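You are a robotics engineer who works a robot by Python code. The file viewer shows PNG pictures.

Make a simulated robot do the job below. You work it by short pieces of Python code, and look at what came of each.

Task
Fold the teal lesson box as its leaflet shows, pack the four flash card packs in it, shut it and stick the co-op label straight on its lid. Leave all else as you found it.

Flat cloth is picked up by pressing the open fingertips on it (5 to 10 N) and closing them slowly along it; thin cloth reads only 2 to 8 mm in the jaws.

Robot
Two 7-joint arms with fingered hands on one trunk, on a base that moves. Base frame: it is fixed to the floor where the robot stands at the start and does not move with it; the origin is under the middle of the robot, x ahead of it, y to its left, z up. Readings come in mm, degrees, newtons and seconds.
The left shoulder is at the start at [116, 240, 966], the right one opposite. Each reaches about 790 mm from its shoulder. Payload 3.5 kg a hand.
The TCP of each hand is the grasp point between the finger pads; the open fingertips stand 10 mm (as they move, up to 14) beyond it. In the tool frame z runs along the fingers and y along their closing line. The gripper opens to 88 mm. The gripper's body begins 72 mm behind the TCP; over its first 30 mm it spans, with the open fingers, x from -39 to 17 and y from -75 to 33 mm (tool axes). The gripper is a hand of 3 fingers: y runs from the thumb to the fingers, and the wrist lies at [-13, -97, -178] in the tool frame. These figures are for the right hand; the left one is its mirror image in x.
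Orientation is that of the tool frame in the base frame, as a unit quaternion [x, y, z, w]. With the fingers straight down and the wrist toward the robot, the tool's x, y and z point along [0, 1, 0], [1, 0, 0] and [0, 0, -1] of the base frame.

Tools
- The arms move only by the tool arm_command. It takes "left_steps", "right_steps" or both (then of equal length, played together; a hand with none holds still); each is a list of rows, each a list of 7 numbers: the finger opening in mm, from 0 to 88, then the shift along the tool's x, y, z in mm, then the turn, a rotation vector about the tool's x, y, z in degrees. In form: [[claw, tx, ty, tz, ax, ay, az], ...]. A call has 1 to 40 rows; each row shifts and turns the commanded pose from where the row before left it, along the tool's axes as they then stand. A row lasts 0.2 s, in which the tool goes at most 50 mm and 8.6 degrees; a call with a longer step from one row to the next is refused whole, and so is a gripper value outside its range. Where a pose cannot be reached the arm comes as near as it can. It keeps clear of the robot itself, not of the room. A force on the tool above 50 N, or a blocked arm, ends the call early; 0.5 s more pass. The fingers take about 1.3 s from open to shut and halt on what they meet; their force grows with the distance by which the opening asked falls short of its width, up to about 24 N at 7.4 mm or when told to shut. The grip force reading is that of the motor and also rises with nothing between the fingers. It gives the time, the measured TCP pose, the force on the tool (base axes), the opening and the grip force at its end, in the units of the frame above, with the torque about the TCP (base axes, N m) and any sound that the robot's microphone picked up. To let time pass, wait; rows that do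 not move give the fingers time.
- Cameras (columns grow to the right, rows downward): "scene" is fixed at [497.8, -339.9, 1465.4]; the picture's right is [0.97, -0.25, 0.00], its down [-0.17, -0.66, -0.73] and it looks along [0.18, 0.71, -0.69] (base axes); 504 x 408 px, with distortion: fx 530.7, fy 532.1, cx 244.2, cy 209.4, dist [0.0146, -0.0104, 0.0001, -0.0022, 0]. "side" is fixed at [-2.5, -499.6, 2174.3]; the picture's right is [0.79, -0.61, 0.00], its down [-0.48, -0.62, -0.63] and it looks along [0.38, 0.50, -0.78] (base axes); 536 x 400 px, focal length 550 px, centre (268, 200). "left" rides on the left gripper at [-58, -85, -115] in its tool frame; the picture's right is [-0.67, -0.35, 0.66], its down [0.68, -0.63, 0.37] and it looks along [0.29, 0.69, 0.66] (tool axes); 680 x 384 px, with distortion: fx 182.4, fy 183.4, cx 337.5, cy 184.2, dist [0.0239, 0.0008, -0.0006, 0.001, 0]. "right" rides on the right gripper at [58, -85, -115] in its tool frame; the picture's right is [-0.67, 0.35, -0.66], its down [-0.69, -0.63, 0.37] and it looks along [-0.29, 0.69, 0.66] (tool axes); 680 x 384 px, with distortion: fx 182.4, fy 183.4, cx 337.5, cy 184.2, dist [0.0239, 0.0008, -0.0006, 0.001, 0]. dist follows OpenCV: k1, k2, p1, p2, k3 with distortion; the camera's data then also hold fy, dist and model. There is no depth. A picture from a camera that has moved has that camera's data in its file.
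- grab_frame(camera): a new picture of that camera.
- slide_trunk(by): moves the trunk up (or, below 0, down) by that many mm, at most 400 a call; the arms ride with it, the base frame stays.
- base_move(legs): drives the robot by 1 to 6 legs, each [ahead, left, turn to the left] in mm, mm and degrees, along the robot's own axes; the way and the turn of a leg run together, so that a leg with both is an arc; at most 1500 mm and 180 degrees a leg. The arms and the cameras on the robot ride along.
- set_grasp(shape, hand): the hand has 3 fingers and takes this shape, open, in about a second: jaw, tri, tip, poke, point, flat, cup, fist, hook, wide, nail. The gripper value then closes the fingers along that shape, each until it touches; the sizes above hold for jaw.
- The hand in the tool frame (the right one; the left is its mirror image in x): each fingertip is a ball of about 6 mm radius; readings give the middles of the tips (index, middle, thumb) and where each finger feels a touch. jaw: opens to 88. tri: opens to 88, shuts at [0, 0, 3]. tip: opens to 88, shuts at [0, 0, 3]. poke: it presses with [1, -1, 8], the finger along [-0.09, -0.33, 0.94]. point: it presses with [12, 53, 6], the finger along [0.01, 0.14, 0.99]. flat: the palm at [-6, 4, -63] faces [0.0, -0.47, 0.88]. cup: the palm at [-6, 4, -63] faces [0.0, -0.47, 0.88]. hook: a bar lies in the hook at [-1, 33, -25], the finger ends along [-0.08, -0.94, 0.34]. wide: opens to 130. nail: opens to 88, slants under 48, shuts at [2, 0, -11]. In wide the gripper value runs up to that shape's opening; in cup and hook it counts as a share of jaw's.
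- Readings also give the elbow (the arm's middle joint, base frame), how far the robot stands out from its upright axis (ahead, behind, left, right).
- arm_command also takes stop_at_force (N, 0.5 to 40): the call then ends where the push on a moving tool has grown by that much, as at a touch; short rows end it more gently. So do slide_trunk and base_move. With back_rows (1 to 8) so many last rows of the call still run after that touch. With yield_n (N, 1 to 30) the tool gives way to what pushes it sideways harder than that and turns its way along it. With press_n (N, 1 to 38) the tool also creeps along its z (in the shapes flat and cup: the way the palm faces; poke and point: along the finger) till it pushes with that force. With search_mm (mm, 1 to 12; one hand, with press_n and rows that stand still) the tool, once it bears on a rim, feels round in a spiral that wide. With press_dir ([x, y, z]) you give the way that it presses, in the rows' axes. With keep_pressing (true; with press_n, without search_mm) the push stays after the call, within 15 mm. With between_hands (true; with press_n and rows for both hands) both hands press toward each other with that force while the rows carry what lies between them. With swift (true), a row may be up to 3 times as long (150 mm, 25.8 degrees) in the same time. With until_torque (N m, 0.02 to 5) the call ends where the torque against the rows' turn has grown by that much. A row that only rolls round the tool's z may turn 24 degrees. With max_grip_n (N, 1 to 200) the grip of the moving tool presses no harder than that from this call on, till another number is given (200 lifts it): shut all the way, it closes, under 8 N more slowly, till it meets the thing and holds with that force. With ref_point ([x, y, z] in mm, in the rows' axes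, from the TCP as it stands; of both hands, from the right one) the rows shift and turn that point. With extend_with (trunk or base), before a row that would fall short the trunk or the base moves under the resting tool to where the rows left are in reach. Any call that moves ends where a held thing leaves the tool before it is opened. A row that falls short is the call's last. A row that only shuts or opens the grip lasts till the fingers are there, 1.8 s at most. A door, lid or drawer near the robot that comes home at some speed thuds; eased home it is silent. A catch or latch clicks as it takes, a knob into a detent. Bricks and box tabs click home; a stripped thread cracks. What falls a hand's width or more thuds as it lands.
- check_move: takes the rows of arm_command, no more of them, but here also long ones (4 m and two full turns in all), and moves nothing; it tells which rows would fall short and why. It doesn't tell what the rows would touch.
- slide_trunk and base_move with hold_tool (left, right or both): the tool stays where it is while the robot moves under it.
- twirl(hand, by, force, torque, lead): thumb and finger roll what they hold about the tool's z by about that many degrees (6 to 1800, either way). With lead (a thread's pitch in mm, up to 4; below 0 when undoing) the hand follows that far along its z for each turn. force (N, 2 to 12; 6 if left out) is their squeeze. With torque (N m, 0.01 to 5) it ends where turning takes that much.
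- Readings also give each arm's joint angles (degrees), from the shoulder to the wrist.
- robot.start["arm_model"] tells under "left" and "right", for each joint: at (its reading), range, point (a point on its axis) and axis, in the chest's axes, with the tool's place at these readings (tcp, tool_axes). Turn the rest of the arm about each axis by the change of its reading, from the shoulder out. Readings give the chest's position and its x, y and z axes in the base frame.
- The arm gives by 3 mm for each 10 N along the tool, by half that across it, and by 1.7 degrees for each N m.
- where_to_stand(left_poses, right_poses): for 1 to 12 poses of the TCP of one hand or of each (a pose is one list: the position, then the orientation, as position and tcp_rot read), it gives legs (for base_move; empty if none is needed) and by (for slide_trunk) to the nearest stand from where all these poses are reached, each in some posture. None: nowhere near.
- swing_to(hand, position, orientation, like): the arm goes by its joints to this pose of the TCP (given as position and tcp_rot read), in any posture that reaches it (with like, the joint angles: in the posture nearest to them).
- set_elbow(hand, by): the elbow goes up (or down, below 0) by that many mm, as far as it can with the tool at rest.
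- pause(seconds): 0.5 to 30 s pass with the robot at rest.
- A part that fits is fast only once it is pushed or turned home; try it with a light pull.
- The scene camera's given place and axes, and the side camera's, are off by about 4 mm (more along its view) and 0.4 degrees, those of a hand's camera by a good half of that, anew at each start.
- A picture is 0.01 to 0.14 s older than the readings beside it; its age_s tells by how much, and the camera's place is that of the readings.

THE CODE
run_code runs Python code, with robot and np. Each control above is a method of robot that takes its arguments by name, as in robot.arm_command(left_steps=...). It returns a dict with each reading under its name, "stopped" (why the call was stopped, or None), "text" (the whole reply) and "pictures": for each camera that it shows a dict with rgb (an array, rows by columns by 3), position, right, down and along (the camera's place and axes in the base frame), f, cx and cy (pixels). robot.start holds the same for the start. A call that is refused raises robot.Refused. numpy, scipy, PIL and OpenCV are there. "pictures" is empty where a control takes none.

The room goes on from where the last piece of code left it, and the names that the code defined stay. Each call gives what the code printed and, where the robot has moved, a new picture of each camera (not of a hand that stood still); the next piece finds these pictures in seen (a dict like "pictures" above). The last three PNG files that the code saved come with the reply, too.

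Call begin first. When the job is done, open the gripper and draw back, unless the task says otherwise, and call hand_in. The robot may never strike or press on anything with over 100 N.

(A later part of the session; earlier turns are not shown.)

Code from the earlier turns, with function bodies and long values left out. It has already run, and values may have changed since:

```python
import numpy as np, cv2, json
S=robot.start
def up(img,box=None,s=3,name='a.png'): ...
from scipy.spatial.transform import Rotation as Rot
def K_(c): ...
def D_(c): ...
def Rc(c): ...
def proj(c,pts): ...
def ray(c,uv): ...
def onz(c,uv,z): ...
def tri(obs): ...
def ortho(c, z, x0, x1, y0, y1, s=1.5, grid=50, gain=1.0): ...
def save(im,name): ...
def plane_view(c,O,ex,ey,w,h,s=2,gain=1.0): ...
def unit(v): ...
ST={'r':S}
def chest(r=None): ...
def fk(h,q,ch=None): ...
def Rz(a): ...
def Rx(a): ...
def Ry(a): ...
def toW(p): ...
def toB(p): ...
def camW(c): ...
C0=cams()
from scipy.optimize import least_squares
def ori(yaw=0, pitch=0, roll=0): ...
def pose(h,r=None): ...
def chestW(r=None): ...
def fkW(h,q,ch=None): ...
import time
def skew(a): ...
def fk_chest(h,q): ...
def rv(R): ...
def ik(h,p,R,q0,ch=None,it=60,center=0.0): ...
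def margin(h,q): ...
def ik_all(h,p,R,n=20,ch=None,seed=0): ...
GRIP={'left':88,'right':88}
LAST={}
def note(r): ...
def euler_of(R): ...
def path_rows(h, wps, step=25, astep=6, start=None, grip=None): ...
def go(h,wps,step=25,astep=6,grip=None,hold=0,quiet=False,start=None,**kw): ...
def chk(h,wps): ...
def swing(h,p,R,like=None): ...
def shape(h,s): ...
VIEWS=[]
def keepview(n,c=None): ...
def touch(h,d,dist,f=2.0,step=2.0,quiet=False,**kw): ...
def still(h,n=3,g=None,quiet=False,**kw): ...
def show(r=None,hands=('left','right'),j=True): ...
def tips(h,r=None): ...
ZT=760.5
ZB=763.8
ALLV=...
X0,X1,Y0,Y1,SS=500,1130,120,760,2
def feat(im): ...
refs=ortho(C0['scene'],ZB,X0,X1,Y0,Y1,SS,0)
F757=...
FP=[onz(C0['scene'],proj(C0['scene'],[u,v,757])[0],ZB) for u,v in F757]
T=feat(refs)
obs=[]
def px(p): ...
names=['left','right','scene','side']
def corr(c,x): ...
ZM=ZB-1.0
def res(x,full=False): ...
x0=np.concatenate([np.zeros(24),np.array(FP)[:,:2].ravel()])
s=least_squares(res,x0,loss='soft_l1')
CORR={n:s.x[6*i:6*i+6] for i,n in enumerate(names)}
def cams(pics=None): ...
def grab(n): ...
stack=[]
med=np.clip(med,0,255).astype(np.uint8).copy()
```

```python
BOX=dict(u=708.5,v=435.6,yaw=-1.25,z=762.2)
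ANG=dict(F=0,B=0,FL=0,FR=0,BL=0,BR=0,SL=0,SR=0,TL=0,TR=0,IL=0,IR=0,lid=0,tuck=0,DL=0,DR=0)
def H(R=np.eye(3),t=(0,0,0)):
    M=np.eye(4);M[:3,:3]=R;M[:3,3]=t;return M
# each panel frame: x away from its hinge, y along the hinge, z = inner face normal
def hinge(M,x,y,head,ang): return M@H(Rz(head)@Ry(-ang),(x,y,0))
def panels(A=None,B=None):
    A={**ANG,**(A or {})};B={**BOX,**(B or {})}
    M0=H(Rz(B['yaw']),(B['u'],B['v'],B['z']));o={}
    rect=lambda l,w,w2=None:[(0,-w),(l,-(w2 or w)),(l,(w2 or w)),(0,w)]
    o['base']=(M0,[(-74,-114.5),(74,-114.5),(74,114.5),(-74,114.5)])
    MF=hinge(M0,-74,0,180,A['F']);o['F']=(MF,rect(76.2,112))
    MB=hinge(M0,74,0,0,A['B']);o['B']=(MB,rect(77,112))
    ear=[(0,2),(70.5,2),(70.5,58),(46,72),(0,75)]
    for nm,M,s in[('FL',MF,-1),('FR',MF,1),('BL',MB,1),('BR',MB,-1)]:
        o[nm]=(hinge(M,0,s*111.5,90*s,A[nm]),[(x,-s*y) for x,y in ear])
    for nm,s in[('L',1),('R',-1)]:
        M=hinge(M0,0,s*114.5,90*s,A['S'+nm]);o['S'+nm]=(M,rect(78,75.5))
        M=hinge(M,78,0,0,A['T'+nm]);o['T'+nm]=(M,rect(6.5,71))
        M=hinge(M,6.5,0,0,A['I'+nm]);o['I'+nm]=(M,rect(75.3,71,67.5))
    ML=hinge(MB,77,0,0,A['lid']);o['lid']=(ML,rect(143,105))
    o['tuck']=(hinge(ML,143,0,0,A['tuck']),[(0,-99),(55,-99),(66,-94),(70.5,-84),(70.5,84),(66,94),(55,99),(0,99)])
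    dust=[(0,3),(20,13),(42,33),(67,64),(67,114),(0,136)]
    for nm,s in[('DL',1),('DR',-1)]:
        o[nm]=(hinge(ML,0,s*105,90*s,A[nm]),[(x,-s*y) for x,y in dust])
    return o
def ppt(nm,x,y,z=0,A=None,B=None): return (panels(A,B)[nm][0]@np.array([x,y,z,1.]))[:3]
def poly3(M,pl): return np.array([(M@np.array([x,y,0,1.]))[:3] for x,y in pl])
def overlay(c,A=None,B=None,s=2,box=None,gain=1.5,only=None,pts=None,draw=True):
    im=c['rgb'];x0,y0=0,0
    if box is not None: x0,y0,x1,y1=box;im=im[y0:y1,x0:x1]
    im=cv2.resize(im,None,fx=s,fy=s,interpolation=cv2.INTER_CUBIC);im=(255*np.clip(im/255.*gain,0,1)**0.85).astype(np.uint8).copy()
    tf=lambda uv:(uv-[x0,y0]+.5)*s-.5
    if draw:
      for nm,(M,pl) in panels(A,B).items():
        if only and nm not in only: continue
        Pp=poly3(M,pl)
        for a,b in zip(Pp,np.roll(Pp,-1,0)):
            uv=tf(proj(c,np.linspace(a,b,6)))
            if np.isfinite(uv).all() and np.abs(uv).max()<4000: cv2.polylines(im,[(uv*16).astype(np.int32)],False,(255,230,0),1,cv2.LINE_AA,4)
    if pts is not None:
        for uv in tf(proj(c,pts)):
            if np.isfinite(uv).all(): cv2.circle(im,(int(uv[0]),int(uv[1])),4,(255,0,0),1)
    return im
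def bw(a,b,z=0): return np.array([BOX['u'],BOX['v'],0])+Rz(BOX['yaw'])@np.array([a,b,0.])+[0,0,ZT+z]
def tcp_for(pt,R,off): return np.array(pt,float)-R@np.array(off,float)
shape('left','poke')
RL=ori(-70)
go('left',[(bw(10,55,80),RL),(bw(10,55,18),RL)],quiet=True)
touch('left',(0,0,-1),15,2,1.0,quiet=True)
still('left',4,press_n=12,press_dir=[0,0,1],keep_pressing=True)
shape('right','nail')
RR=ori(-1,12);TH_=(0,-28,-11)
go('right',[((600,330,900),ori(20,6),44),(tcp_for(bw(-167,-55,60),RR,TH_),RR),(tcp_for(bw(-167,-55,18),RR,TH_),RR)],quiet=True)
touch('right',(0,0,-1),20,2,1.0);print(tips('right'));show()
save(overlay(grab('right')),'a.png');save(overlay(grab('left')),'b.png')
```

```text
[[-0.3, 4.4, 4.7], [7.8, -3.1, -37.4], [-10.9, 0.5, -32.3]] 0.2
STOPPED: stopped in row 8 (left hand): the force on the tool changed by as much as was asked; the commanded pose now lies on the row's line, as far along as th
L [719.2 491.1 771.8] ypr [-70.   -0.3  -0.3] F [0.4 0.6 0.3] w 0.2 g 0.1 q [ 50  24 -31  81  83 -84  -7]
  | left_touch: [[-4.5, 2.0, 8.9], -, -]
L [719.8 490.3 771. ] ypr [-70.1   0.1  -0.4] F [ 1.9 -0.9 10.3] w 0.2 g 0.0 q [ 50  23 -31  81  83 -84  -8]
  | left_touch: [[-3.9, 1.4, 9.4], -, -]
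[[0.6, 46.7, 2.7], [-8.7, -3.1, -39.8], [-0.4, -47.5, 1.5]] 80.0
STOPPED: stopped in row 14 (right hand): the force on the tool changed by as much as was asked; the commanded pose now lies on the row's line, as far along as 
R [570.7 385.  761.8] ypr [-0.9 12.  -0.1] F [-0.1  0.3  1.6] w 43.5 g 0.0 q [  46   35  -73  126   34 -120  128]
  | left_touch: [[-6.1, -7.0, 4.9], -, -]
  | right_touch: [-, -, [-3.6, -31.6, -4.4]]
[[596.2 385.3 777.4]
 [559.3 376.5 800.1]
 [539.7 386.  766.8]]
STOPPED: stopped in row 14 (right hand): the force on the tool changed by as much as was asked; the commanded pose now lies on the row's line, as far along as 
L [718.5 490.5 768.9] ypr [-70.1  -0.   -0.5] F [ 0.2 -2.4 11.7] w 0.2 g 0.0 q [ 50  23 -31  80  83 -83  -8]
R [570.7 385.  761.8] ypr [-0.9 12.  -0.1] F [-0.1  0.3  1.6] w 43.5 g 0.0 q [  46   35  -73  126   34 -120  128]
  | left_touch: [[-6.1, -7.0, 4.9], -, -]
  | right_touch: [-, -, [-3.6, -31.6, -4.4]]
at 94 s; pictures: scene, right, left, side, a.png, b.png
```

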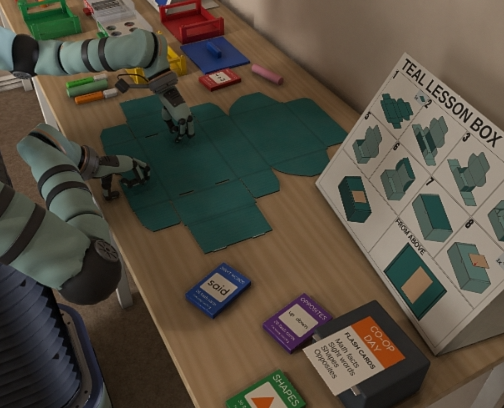

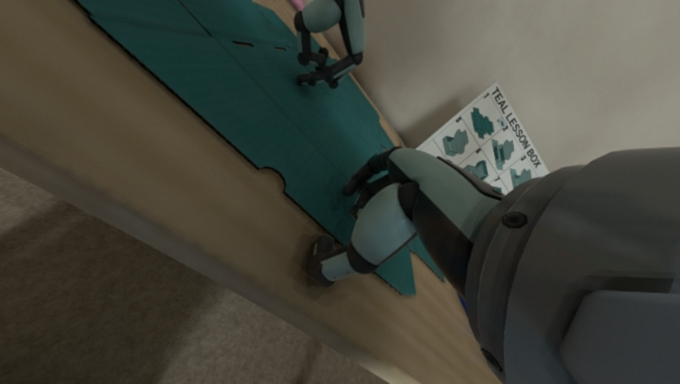

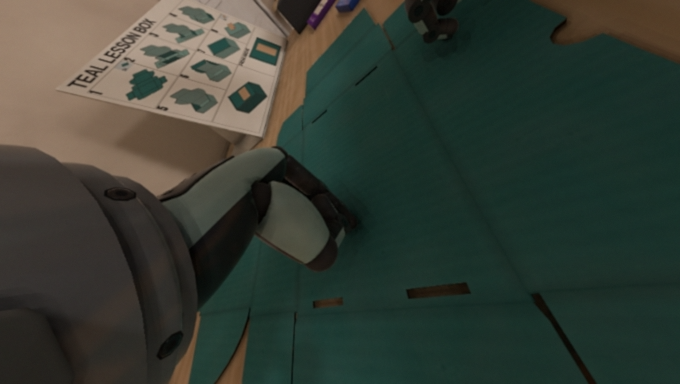

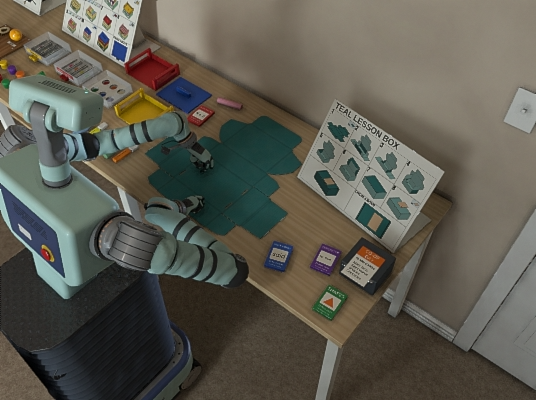

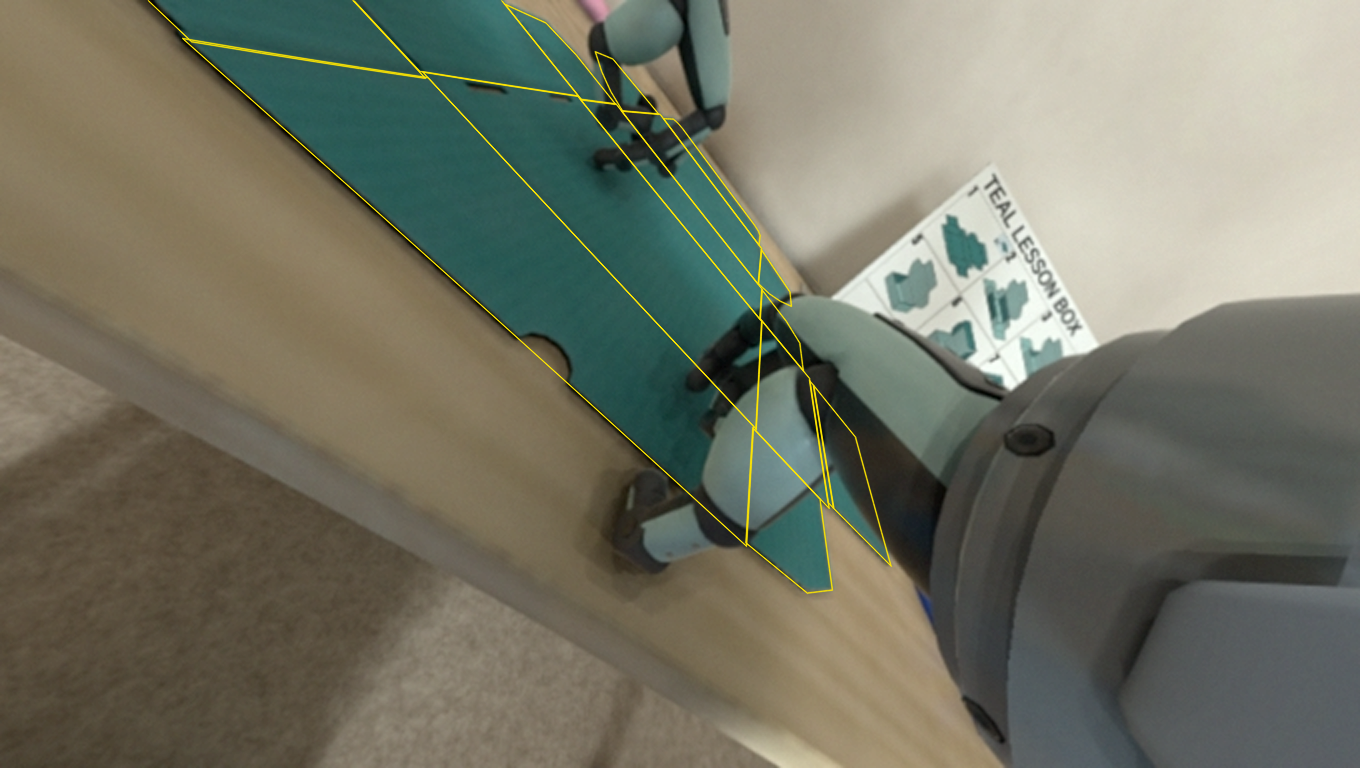

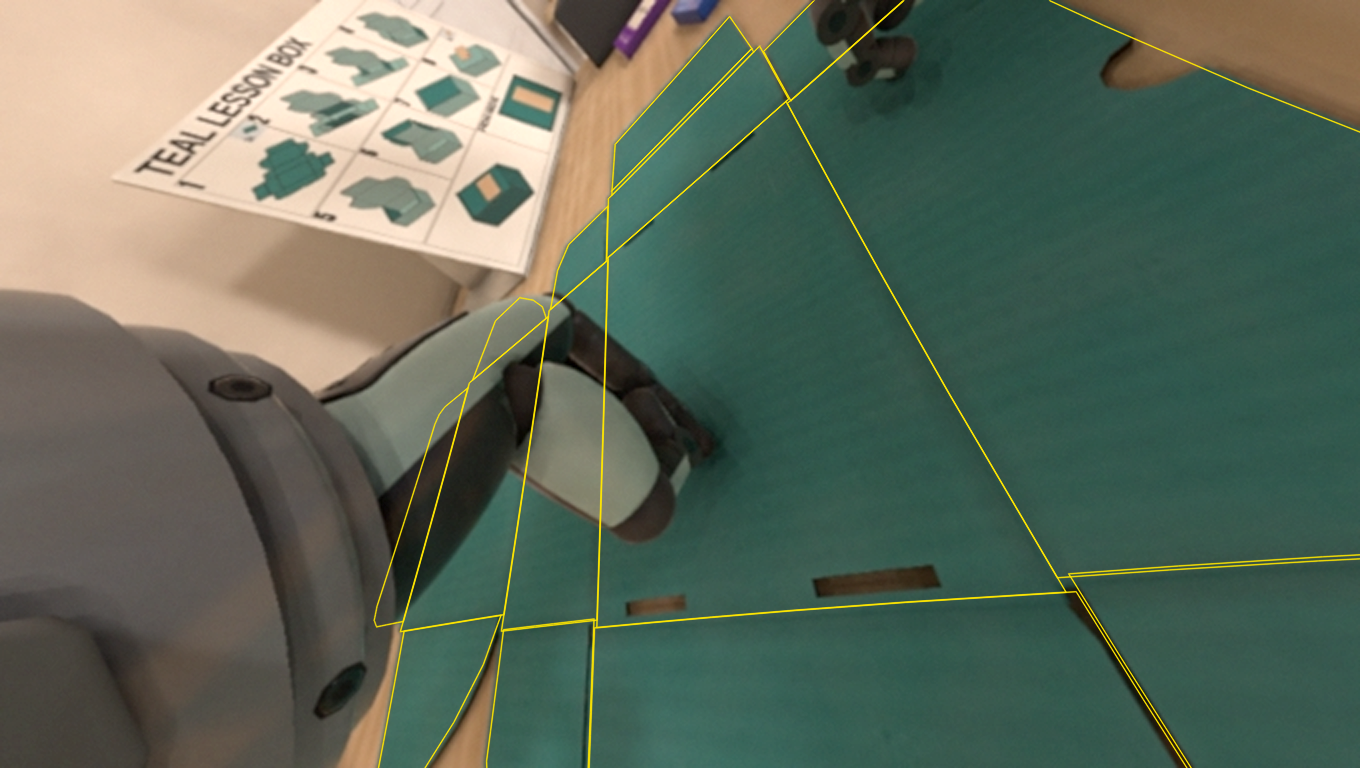

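```python
RR=ori(-1,5)
go('right',[(tcp_for(bw(-166,-55,9),RR,TH_),RR)],quiet=True)
touch('right',(0,0,-1),8,1.5,0.7);
def slide(h,d,n,press=2,pd=(0,0,-1),**kw):
    p,R=pose(h);t=R.T@np.array(d,float)/n
    r=note(robot.arm_command(**{h+'_steps':[[float(GRIP[h])]+[float(x) for x in t]+[0,0,0]]*n},press_n=press,press_dir=[float(x) for x in R.T@np.array(pd,float)],**kw))
    return r
for i in range(5):
    r=slide('right',(3,0,0),3,2);show(r,('right',),0);print(tips('right')[2])
    if abs(toW(r['right_force'])[0])>5: break
save(overlay(grab('right'),s=4,box=(230,130,470,330)),'a.png')
```

```text
STOPPED: stopped in row 5 (right hand): the force on the tool changed by as much as was asked; the commanded pose now lies on the row's line, as far along as t
R [569.9 384.9 757.3] ypr [-0.8  5.2 -0.3] F [-0.5  0.4  0.4] w 43.8 g 0.1 q [  46   35  -69  125   43 -120  125]
  | left_touch: [[-6.4, -7.3, 5.3], -, -]
  | right_touch: [-, -, [-3.3, -25.1, -4.0]]
R [572.4 383.  758.9] ypr [-0.8  5.2 -0.3] F [-0.6  0.   1.7] w 43.5 g 0.0 
  | left_touch: [[-5.9, -7.8, 4.9], -, -]
  | right_touch: [-, -, [-3.2, -24.4, -3.8]]
[542.1 383.7 767.3]
R [576.6 383.1 757.1] ypr [-0.9  5.2 -0.3] F [-0.5  0.1  1.3] w 43.6 g 0.1 
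  | left_touch: [[-5.9, -8.2, 5.1], -, -]
  | right_touch: [-, -, [-2.7, -24.6, -3.9]]
[546.4 384.6 765.7]
R [579.4 383.3 758.4] ypr [-0.8  5.2 -0.3] F [-1.3 -0.4  4.1] w 43.3 g 0.0 
  | left_touch: [[-5.6, -7.8, 4.7], -, -]
  | right_touch: [-, -, [-2.7, -24.6, -3.8]]
[551.1 383.8 766.8]
R [581.9 383.2 757.8] ypr [-0.9  5.3 -0.3] F [-1.9 -0.9  3.4] w 44.2 g 0.0 
  | left_touch: [[-6.1, -8.0, 4.4], -, -]
  | right_touch: [-, -, [-0.6, -24.9, -5.9]]
[552.4 383.8 765.7]
R [583.9 382.9 759. ] ypr [-0.8  5.1 -0.4] F [-6.4 -1.   3.1] w 44.8 g 0.1 
  | left_touch: [[-5.5, -8.0, 4.9], -, -]
  | right_touch: [-, -, [-1.3, -25.6, -5.1]]
[553.  383.3 767.8]
at 102 s; pictures: scene, right, side, a.png
```

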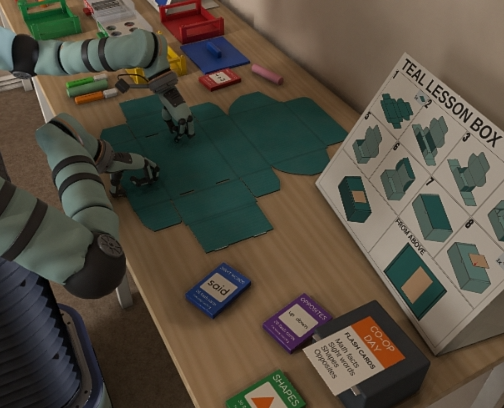

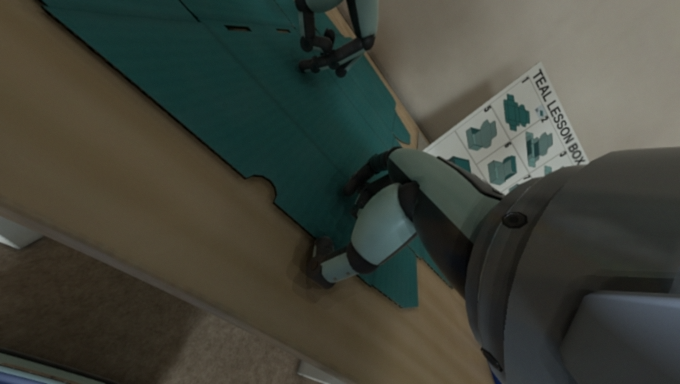

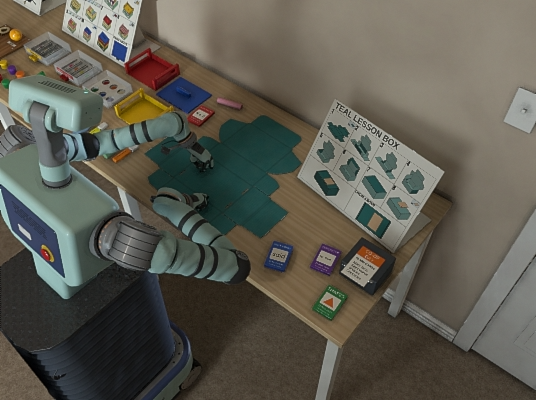

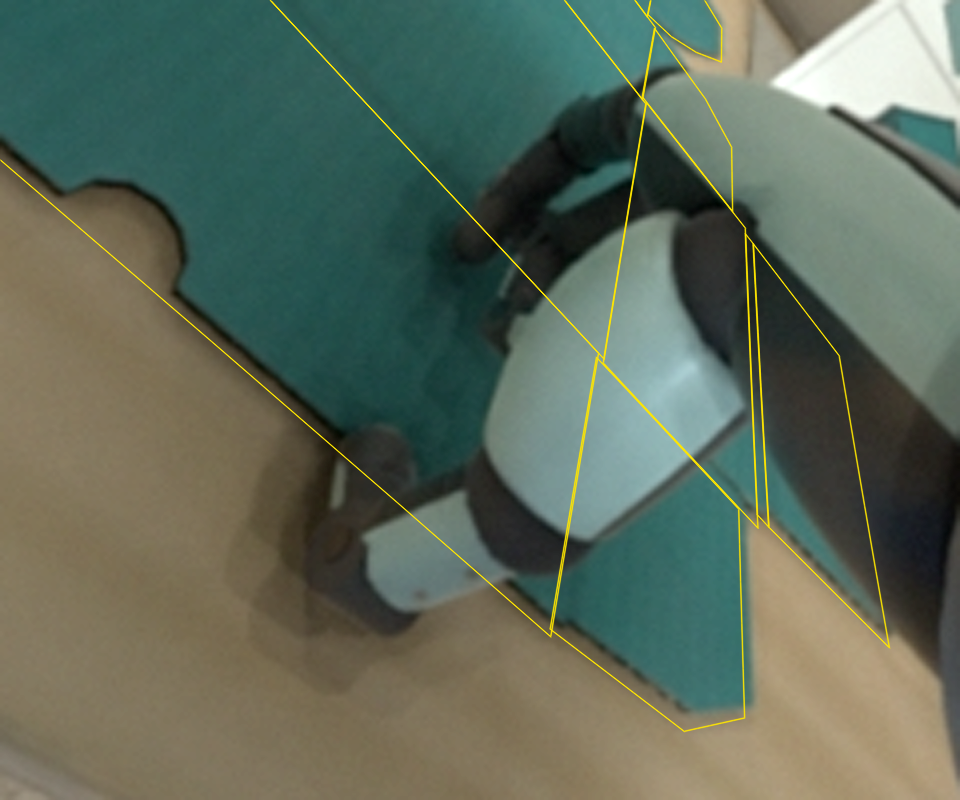

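```python
show()
save(overlay(grab('left')),'a.png');save(overlay(grab('scene'),s=4,box=(80,70,360,270)),'b.png')
```

```text
L [719.1 489.5 768.5] ypr [-70.1  -0.2  -0.3] F [ 3.6 -2.2 11. ] w 0.2 g 0.1 q [ 50  23 -31  80  83 -83  -8]
R [583.9 382.9 759. ] ypr [-0.8  5.1 -0.4] F [-6.4 -1.   3.1] w 44.8 g 0.1 q [  47   35  -68  123   43 -117  123]
  | left_touch: [[-5.5, -8.0, 4.9], -, -]
  | right_touch: [-, -, [-1.3, -25.6, -5.1]]
at 102 s; pictures: a.png, b.png
```

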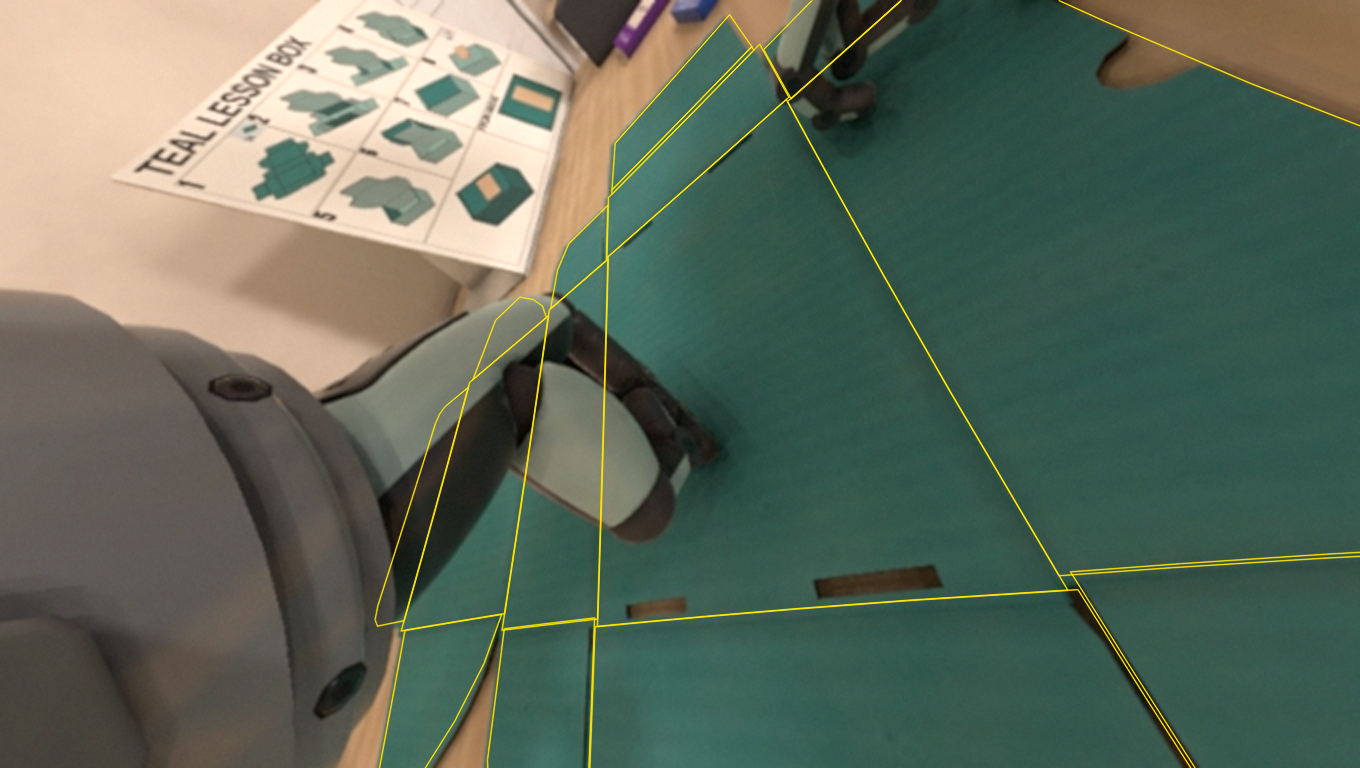

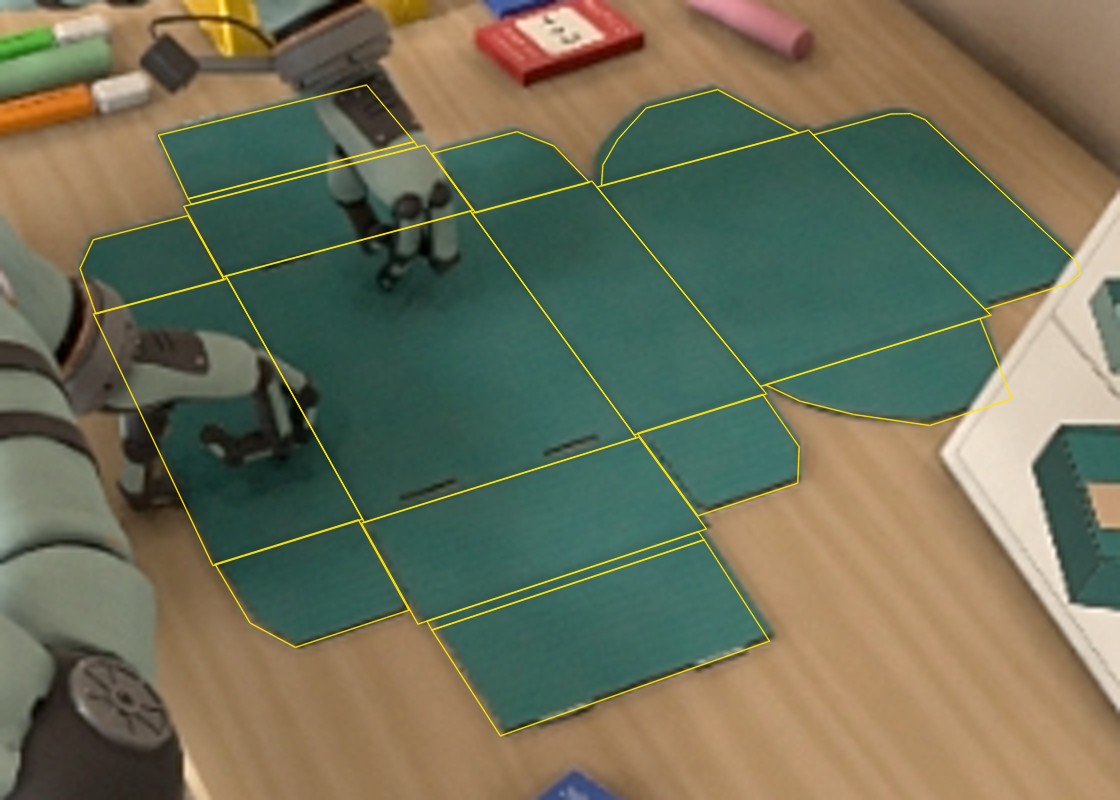

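```python
p,R=pose('right')
for dz,du in [(4,0.3),(4,0.5),(4,0.8),(4,1)]:
    r=note(robot.arm_command(right_steps=[[44]+list(map(float,R.T@np.array([du/4,0,dz/4])))+[0,0,0]]*4+[[44,0,0,0,0,0,0]]*2));show(r,('right',),0)
save(overlay(grab('right'),s=3,box=(100,40,470,330)),'a.png')
```

```text
R [585.2 382.7 760.5] ypr [-0.8  5.3 -0.3] F [-5.2 -1.4 -0.5] w 43.8 g 0.0 
  | left_touch: [[-5.7, -10.4, 4.1], -, -]
  | right_touch: [-, -, [-2.0, -24.9, -4.3]]
R [584.7 383.6 765.8] ypr [-0.8  5.3 -0.3] F [-3.7 -0.7 -0.3] w 43.2 g 0.0 
  | left_touch: [[-5.7, -8.9, 3.7], -, -]
  | right_touch: [-, -, [-2.4, -25.4, -4.1]]
R [588.3 383.4 770.1] ypr [-0.9  5.3 -0.4] F [-0.1  0.3  0.3] w 43.9 g 0.1 
  | left_touch: [[-6.7, -10.1, 4.5], -, -]
R [588.9 383.1 774.4] ypr [-0.9  5.3 -0.4] F [-0.3 -0.2  0.1] w 43.9 g 0.0 
  | left_touch: [[-5.3, -8.7, 3.7], -, -]
at 108 s; pictures: scene, right, side, a.png
```

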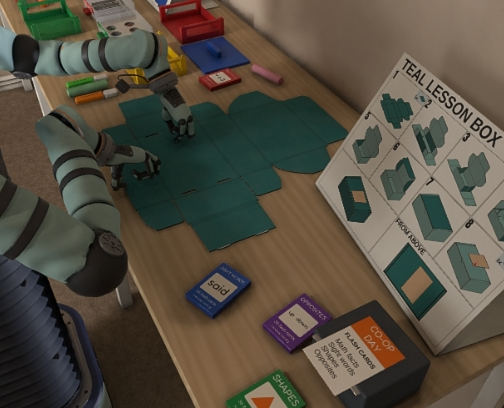

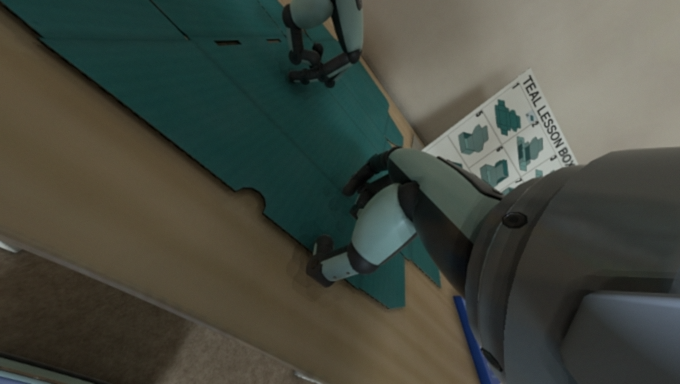

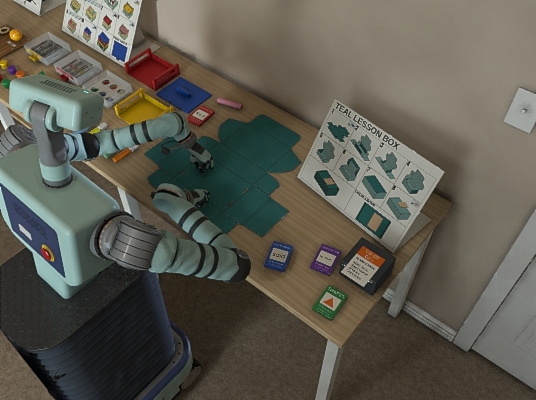

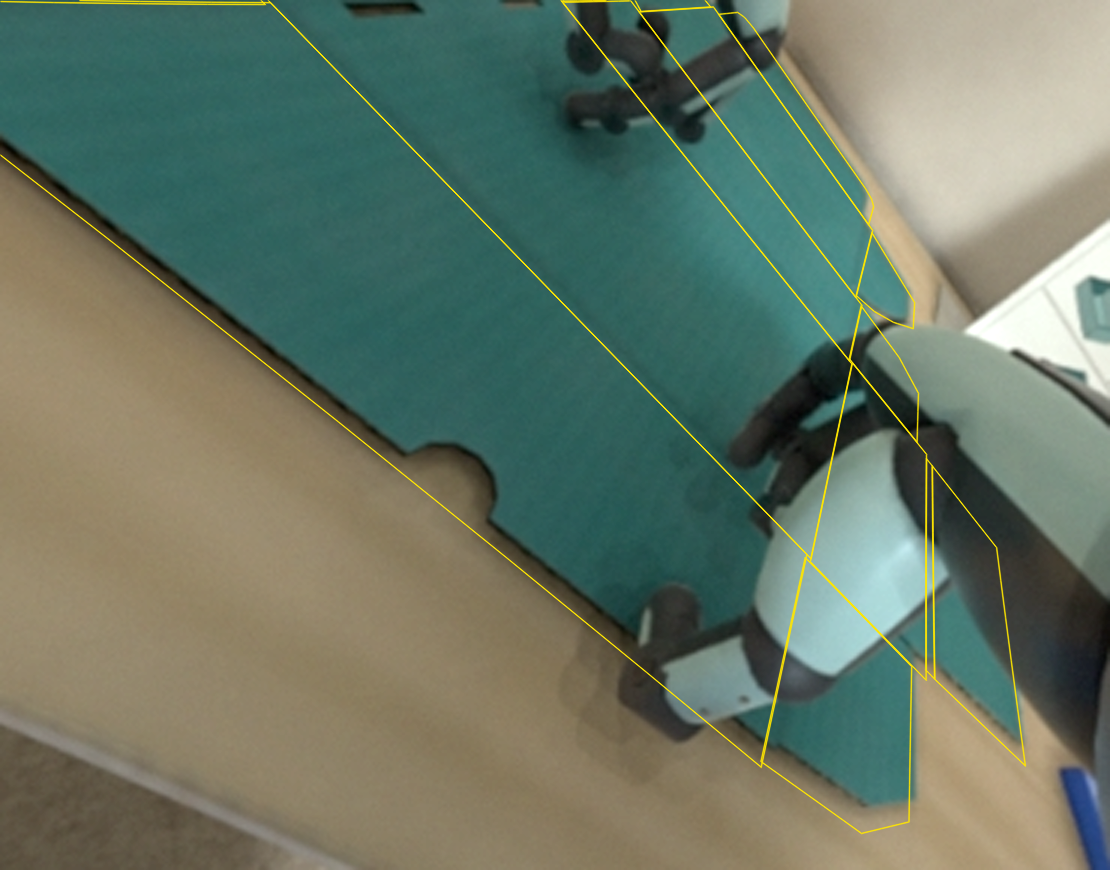

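```python
from scipy.ndimage import map_coordinates
def classify(c):
    f=cv2.GaussianBlur(c['rgb'].astype(np.float32),(0,0),0.6)+2
    t=(f[...,1]-f[...,0])/(f[...,1]+f[...,0]);return t,f[...,0]
def edge_samples(A,B,sp=8):
    out=[]
    for nm,(M,pl) in panels(A,B).items():
        pl=np.array(pl,float)
        for a,b in zip(pl,np.roll(pl,-1,0)):
            L=np.linalg.norm(b-a)
            if L<12: continue
            for t in (np.arange(int(L/sp))+.5)/int(L/sp):
                out.append((nm,a+(b-a)*t,(b-a)/L))
    return out
ES=edge_samples(None,None);ESn=np.array([e[0] for e in ES]);ESp=np.array([[*e[1],0,1] for e in ES]);ESd=np.array([[*e[2],0,0] for e in ES])
def es3(A,B,dirs=False):
    Pn=panels(A,B);Pp=np.zeros((len(ES),3));Dd=np.zeros((len(ES),3))
    for nm,(M,_) in Pn.items():
        m=ESn==nm;Pp[m]=(ESp[m]@M.T)[:,:3]
        if dirs: Dd[m]=(ESd[m]@M.T)[:,:3]
    return (Pp,Dd) if dirs else Pp
def model_mask(c,A,B):
    h,w=c['rgb'].shape[:2];m=np.zeros((h,w),np.uint8)
    for nm,(M,pl) in panels(A,B).items():
        Pp=poly3(M,pl);pts=np.concatenate([np.linspace(a,b,6)[:-1] for a,b in zip(Pp,np.roll(Pp,-1,0))])
        q=(pts-c['position'])@Rc(c).T;ok=(q[:,2]>0.25*np.linalg.norm(q,axis=1))
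        if ok.sum()<3: continue
        cv2.fillPoly(m,[(proj(c,pts[ok])*16).astype(np.int32)],1,shift=4)
    return cv2.morphologyEx(m,cv2.MORPH_CLOSE,np.ones((3,3),np.uint8))
def fit(cs,free=(),pose_free=True,rng=(14,10,6,4,3),apply=True,verbose=True):
    A=dict(ANG);B=dict(BOX);keys=(['u','v','yaw'] if pose_free else [])+list(free)
    cl=[classify(c) for c in cs]
    def un(x):
        A2=dict(A);B2=dict(B)
        for k,v in zip(keys,x): (B2 if k in B else A2)[k]=v
        return A2,B2
    x=np.array([B[k] if k in B else A[k] for k in keys],float);xi=x.copy()
    for R_ in rng:
        A2,B2=un(x);Pp,Dd=es3(A2,B2,True);ob=[]
        for c,(t,red) in zip(cs,cl):
            h,w=t.shape;mm=model_mask(c,A2,B2);uv=proj(c,Pp);d=proj(c,Pp+Dd)-uv;d/=np.linalg.norm(d,axis=1,keepdims=True)+1e-9;n=np.c_[-d[:,1],d[:,0]]
            q=(Pp-c['position'])@Rc(c).T
            ok=np.isfinite(uv).all(1)&(uv[:,0]>4)&(uv[:,0]<w-5)&(uv[:,1]>4)&(uv[:,1]<h-5)&(q[:,2]>0.4*np.linalg.norm(q,axis=1))
            idx=[];tg=[];ns=[]
            for i in np.where(ok)[0]:
                a=uv[i]+3*n[i];b=uv[i]-3*n[i];ia=mm[int(round(a[1])),int(round(a[0]))];ib=mm[int(round(b[1])),int(round(b[0]))]
                if ia==ib: continue
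                nn=n[i] if ib else -n[i]
                ss=np.arange(-R_-3,R_+3.1,.5);pp=uv[i]+ss[:,None]*nn
                tt=map_coordinates(t,[pp[:,1],pp[:,0]],order=1,mode='nearest');rr=map_coordinates(red,[pp[:,1],pp[:,0]],order=1,mode='nearest')
                cand=[k for k in range(6,len(ss)-7) if tt[k]>=.08>tt[k+1] and tt[k-6]>.24 and tt[k+6]<.03 and rr[k+6]>62]
                if not cand: continue
                k=min(cand,key=lambda k:abs(ss[k]));sx=ss[k]+.5*(tt[k]-.08)/(tt[k]-tt[k+1])
                idx.append(i);tg.append(uv[i]+sx*nn);ns.append(nn)
            if idx: ob.append((c,np.array(idx),np.array(tg),np.array(ns)))
        def f(x):
            Pq=es3(*un(x));return np.concatenate([np.nan_to_num(((proj(c,Pq[i])-tg)*ns).sum(1)) for c,i,tg,ns in ob]+[(x-xi)*.02])
        s=least_squares(f,x,loss='cauchy',f_scale=max(1,R_/4),max_nfev=15);x=s.x
    A2,B2=un(x);J=s.jac;sd=np.sqrt(np.diag(np.linalg.inv(J.T@J)))
    if verbose: print('fit',{k:(round(float(v),1),round(float(e),1)) for k,v,e in zip(keys,x,sd)},'n',[len(o[1]) for o in ob],'med',round(float(np.median(np.abs(s.fun))),2))
    if apply: ANG.update(A2);BOX.update(B2)
    return A2,B2
def rel(h,d,R=None,**kw):
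    p,R0_=pose(h);return go(h,[(p+np.array(d,float),R if R is not None else R0_)],**kw)
rel('right',(-10,0,50),quiet=True);rel('left',(0,0,50),quiet=True)
shape('left','jaw');shape('right','jaw')
def allc(): return [grab(n) for n in names]
cs=allc();t=time.time();fit(cs,['F']);print(time.time()-t)
```

```text
[[-3.6, 43.9, 4.1], [7.5, 44.7, 3.8], [-2.3, -47.0, 1.7]] 78.3
[[4.3, 46.1, 2.7], [-8.5, 43.4, 3.7], [0.9, -49.8, 0.9]] 78.8
fit {'u': (711.4, 0.2), 'v': (438.5, 0.3), 'yaw': (0.1, 0.1), 'F': (-0.1, 0.4)} n [80, 105, 186, 154] med 0.26
1.4083497524261475
at 112 s; pictures: scene, right, left, side
```

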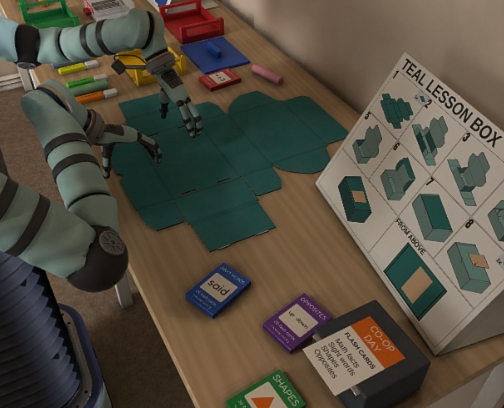

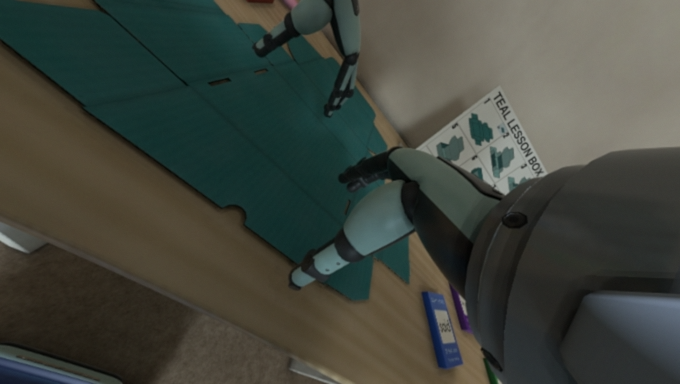

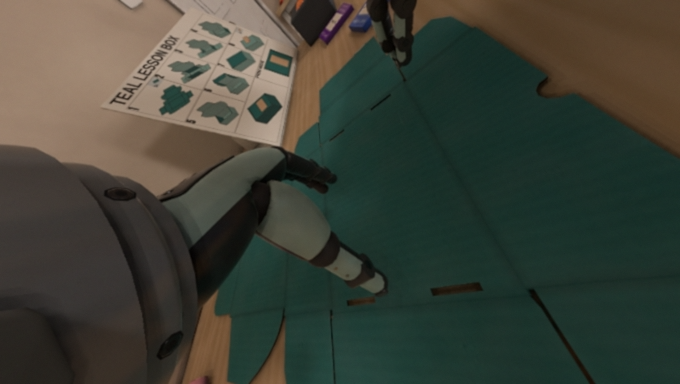

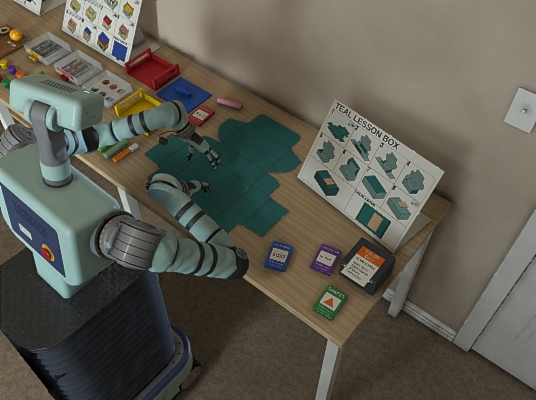

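```python
def hold_down(h,a,b,yaw,f=14,ztip=9.5,up=50,pitch=0,zsurf=3.3):
    R=ori(yaw+BOX['yaw'],pitch)
    go(h,[(bw(a,b,up),R),(bw(a,b,zsurf+ztip+5),R)],quiet=True)
    p,_=pose(h);go(h,[(p+[0,0,-12],R)],step=1.0,stop_at_force=2,quiet=True)
    return still(h,4,press_n=f,press_dir=[float(x) for x in R.T@np.array([0,0,-1.])],keep_pressing=True)
_go=go
def go(h,wps,step=25,astep=6,grip=None,hold=0,quiet=False,start=None,**kw):
    rows,g=path_rows(h,wps,step,astep,grip=grip,start=start);rows+=[[float(g),0,0,0,0,0,0]]*hold
    GRIP[h]=g
    for i in range(0,len(rows),40):
        r=note(robot.arm_command(**{h+'_steps':rows[i:i+40]},**kw))
        if r['stopped']: break
    if not quiet or (r['stopped'] and 'stop_at_force' not in kw): show(r,(h,))
    return r
hold_down('left',15,50,-90,14,pitch=1)
RR=ori(0,15);THJ=(0.5,-49.8,1)
go('right',[(tcp_for(bw(-162,-55,50),RR,THJ),RR),(tcp_for(bw(-162,-55,13),RR,THJ),RR)],quiet=True)
touch('right',(0,0,-1),12,1.5,0.7);print(tips('right')[2])
r=slide('right',(0,0,0),3,0.0+1.0);show(r,('right',),0)
touch('right',(1,0,0),12,2.5,0.7);print(tips('right')[2])
save(overlay(grab('right'),s=3,box=(100,40,470,330)),'a.png')
```

```text
L [725.2 487.5 770.1] ypr [-89.6   1.9   0.4] F [ 0.1  2.1 11.8] w 80.5 g 0.1 q [ 56  21 -30  68  98 -90 -31]
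  | left_touch: [-, [8.0, 52.7, 9.2], [-0.3, -50.8, 5.7]]
STOPPED: stopped in row 14 (right hand): the force on the tool changed by as much as was asked; the commanded pose now lies on the row's line, as far along as 
R [596.2 383.3 780.7] ypr [ 0.  14.9 -0.1] F [-0.6 -0.3  1. ] w 85.5 g 0.2 q [  48   36  -71  126   34 -117  125]
  | left_touch: [-, [8.5, 52.6, 9.6], [-3.7, -52.4, 7.5]]
  | right_touch: [-, -, [0.0, -52.1, 7.0]]
[548.3 383.4 766.8]
R [596.3 383.4 780.7] ypr [-0.1 14.9 -0.1] F [-0.2  0.3  0.6] w 85.5 g 0.2 
  | left_touch: [-, [8.0, 53.0, 8.6], [-3.5, -51.1, 7.2]]
  | right_touch: [-, -, [-1.1, -52.5, 7.2]]
STOPPED: stopped in row 8 (right hand): the force on the tool changed by as much as was asked; the commanded pose now lies on the row's line, as far along as t
R [599.3 383.6 779.5] ypr [-0.1 14.9 -0.1] F [-0.3  0.3  2.1] w 77.4 g 0.1 q [  49   36  -71  125   34 -117  125]
  | left_touch: [-, [6.7, 52.3, 9.8], [-1.8, -51.3, 7.1]]
  | right_touch: [-, -, [3.2, -54.2, 6.7]]
[553.9 383.9 766.5]
at 126 s; pictures: scene, right, left, side, a.png
```

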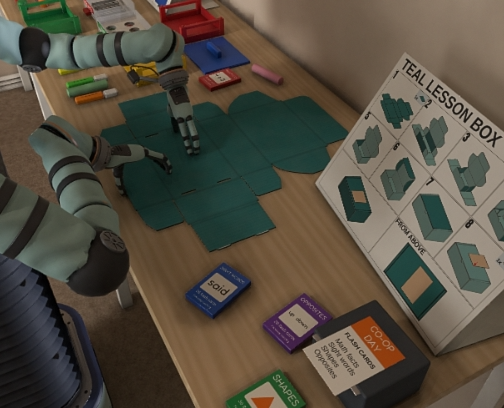

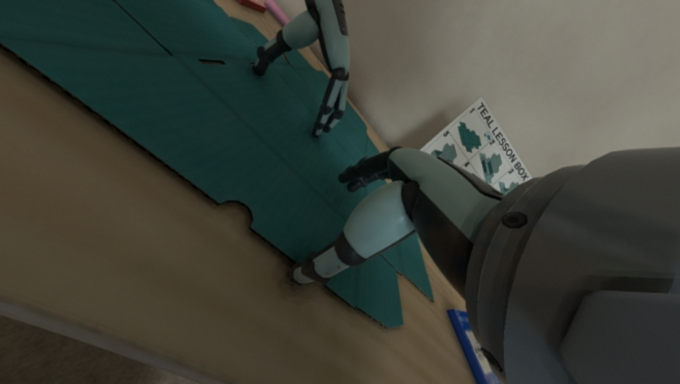

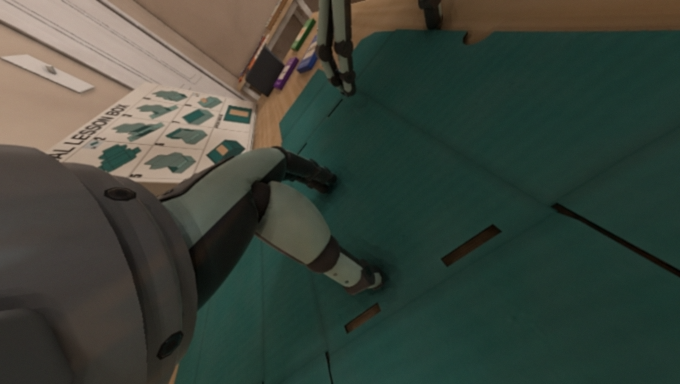

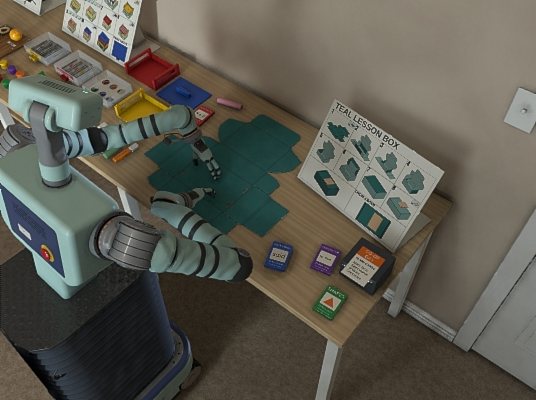

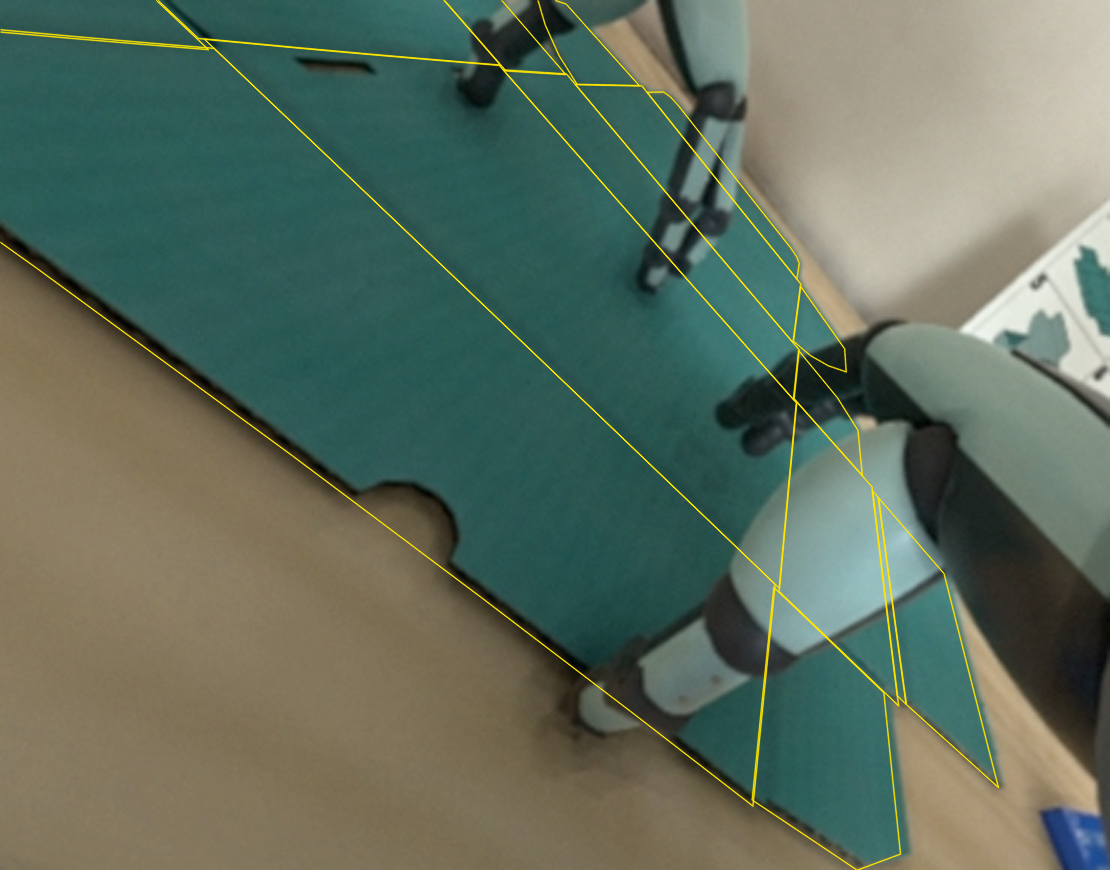

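```python
def touches(h,r=None):
    r=r or ST['r'];p,R=pose(h,r)
    for l in r['text'].split('\n'):
        if l.startswith(h+'_touch'):
            v=eval(l.split(':',1)[1].replace('-,','None,').replace('-]','None]'))
            return [None if x is None else p+R@np.array(x) for x in v]
    return [None]*3
def inbox(p): return Rz(-BOX['yaw'])@(np.array(p)-[BOX['u'],BOX['v'],ZT])
r=slide('right',(0,0,0.3),6,4,pd=(1,0,0));show(r,('right',),0);print(inbox(tips('right')[2]),touches('right'))
for i in range(6):
    t=inbox(tips('right')[2]);th=np.arctan2(t[2]-1.7-3,-74-t[0]);th=max(th,0)
    rad=np.array([np.cos(th),0,-np.sin(th)]);tan=np.array([np.sin(th),0,np.cos(th)])
    r=slide('right',tan*4,4,4,pd=rad);show(r,('right',),0)
    tc=touches('right')[2];print(round(np.degrees(th)),inbox(tips('right')[2]),None if tc is None else inbox(tc))
    if tc is None or r['stopped']: break
save(overlay(grab('right'),s=3,box=(100,40,470,330)),'a.png')
```

```text
R [601.2 382.2 780.3] ypr [-0.1 14.6  0. ] F [-1.8  0.2  2.6] w 75.4 g 0.0 
  | left_touch: [-, [7.2, 52.5, 9.6], [-3.0, -51.1, 6.8]]
  | right_touch: [-, -, [3.6, -49.4, 5.7]]
[-155.2  -54.3    6.4] [None, None, array([554.8, 385.9, 762.3])]
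R [603.3 382.9 783. ] ypr [-0.1 14.9 -0.1] F [-0.4  0.3 -0.9] w 79.7 g 0.0 
  | left_touch: [-, [6.7, 52.5, 9.4], [-3.8, -51.6, 6.8]]
1 [-154.9  -55.1    8.8] None
at 131 s; pictures: scene, right, side, a.png
```

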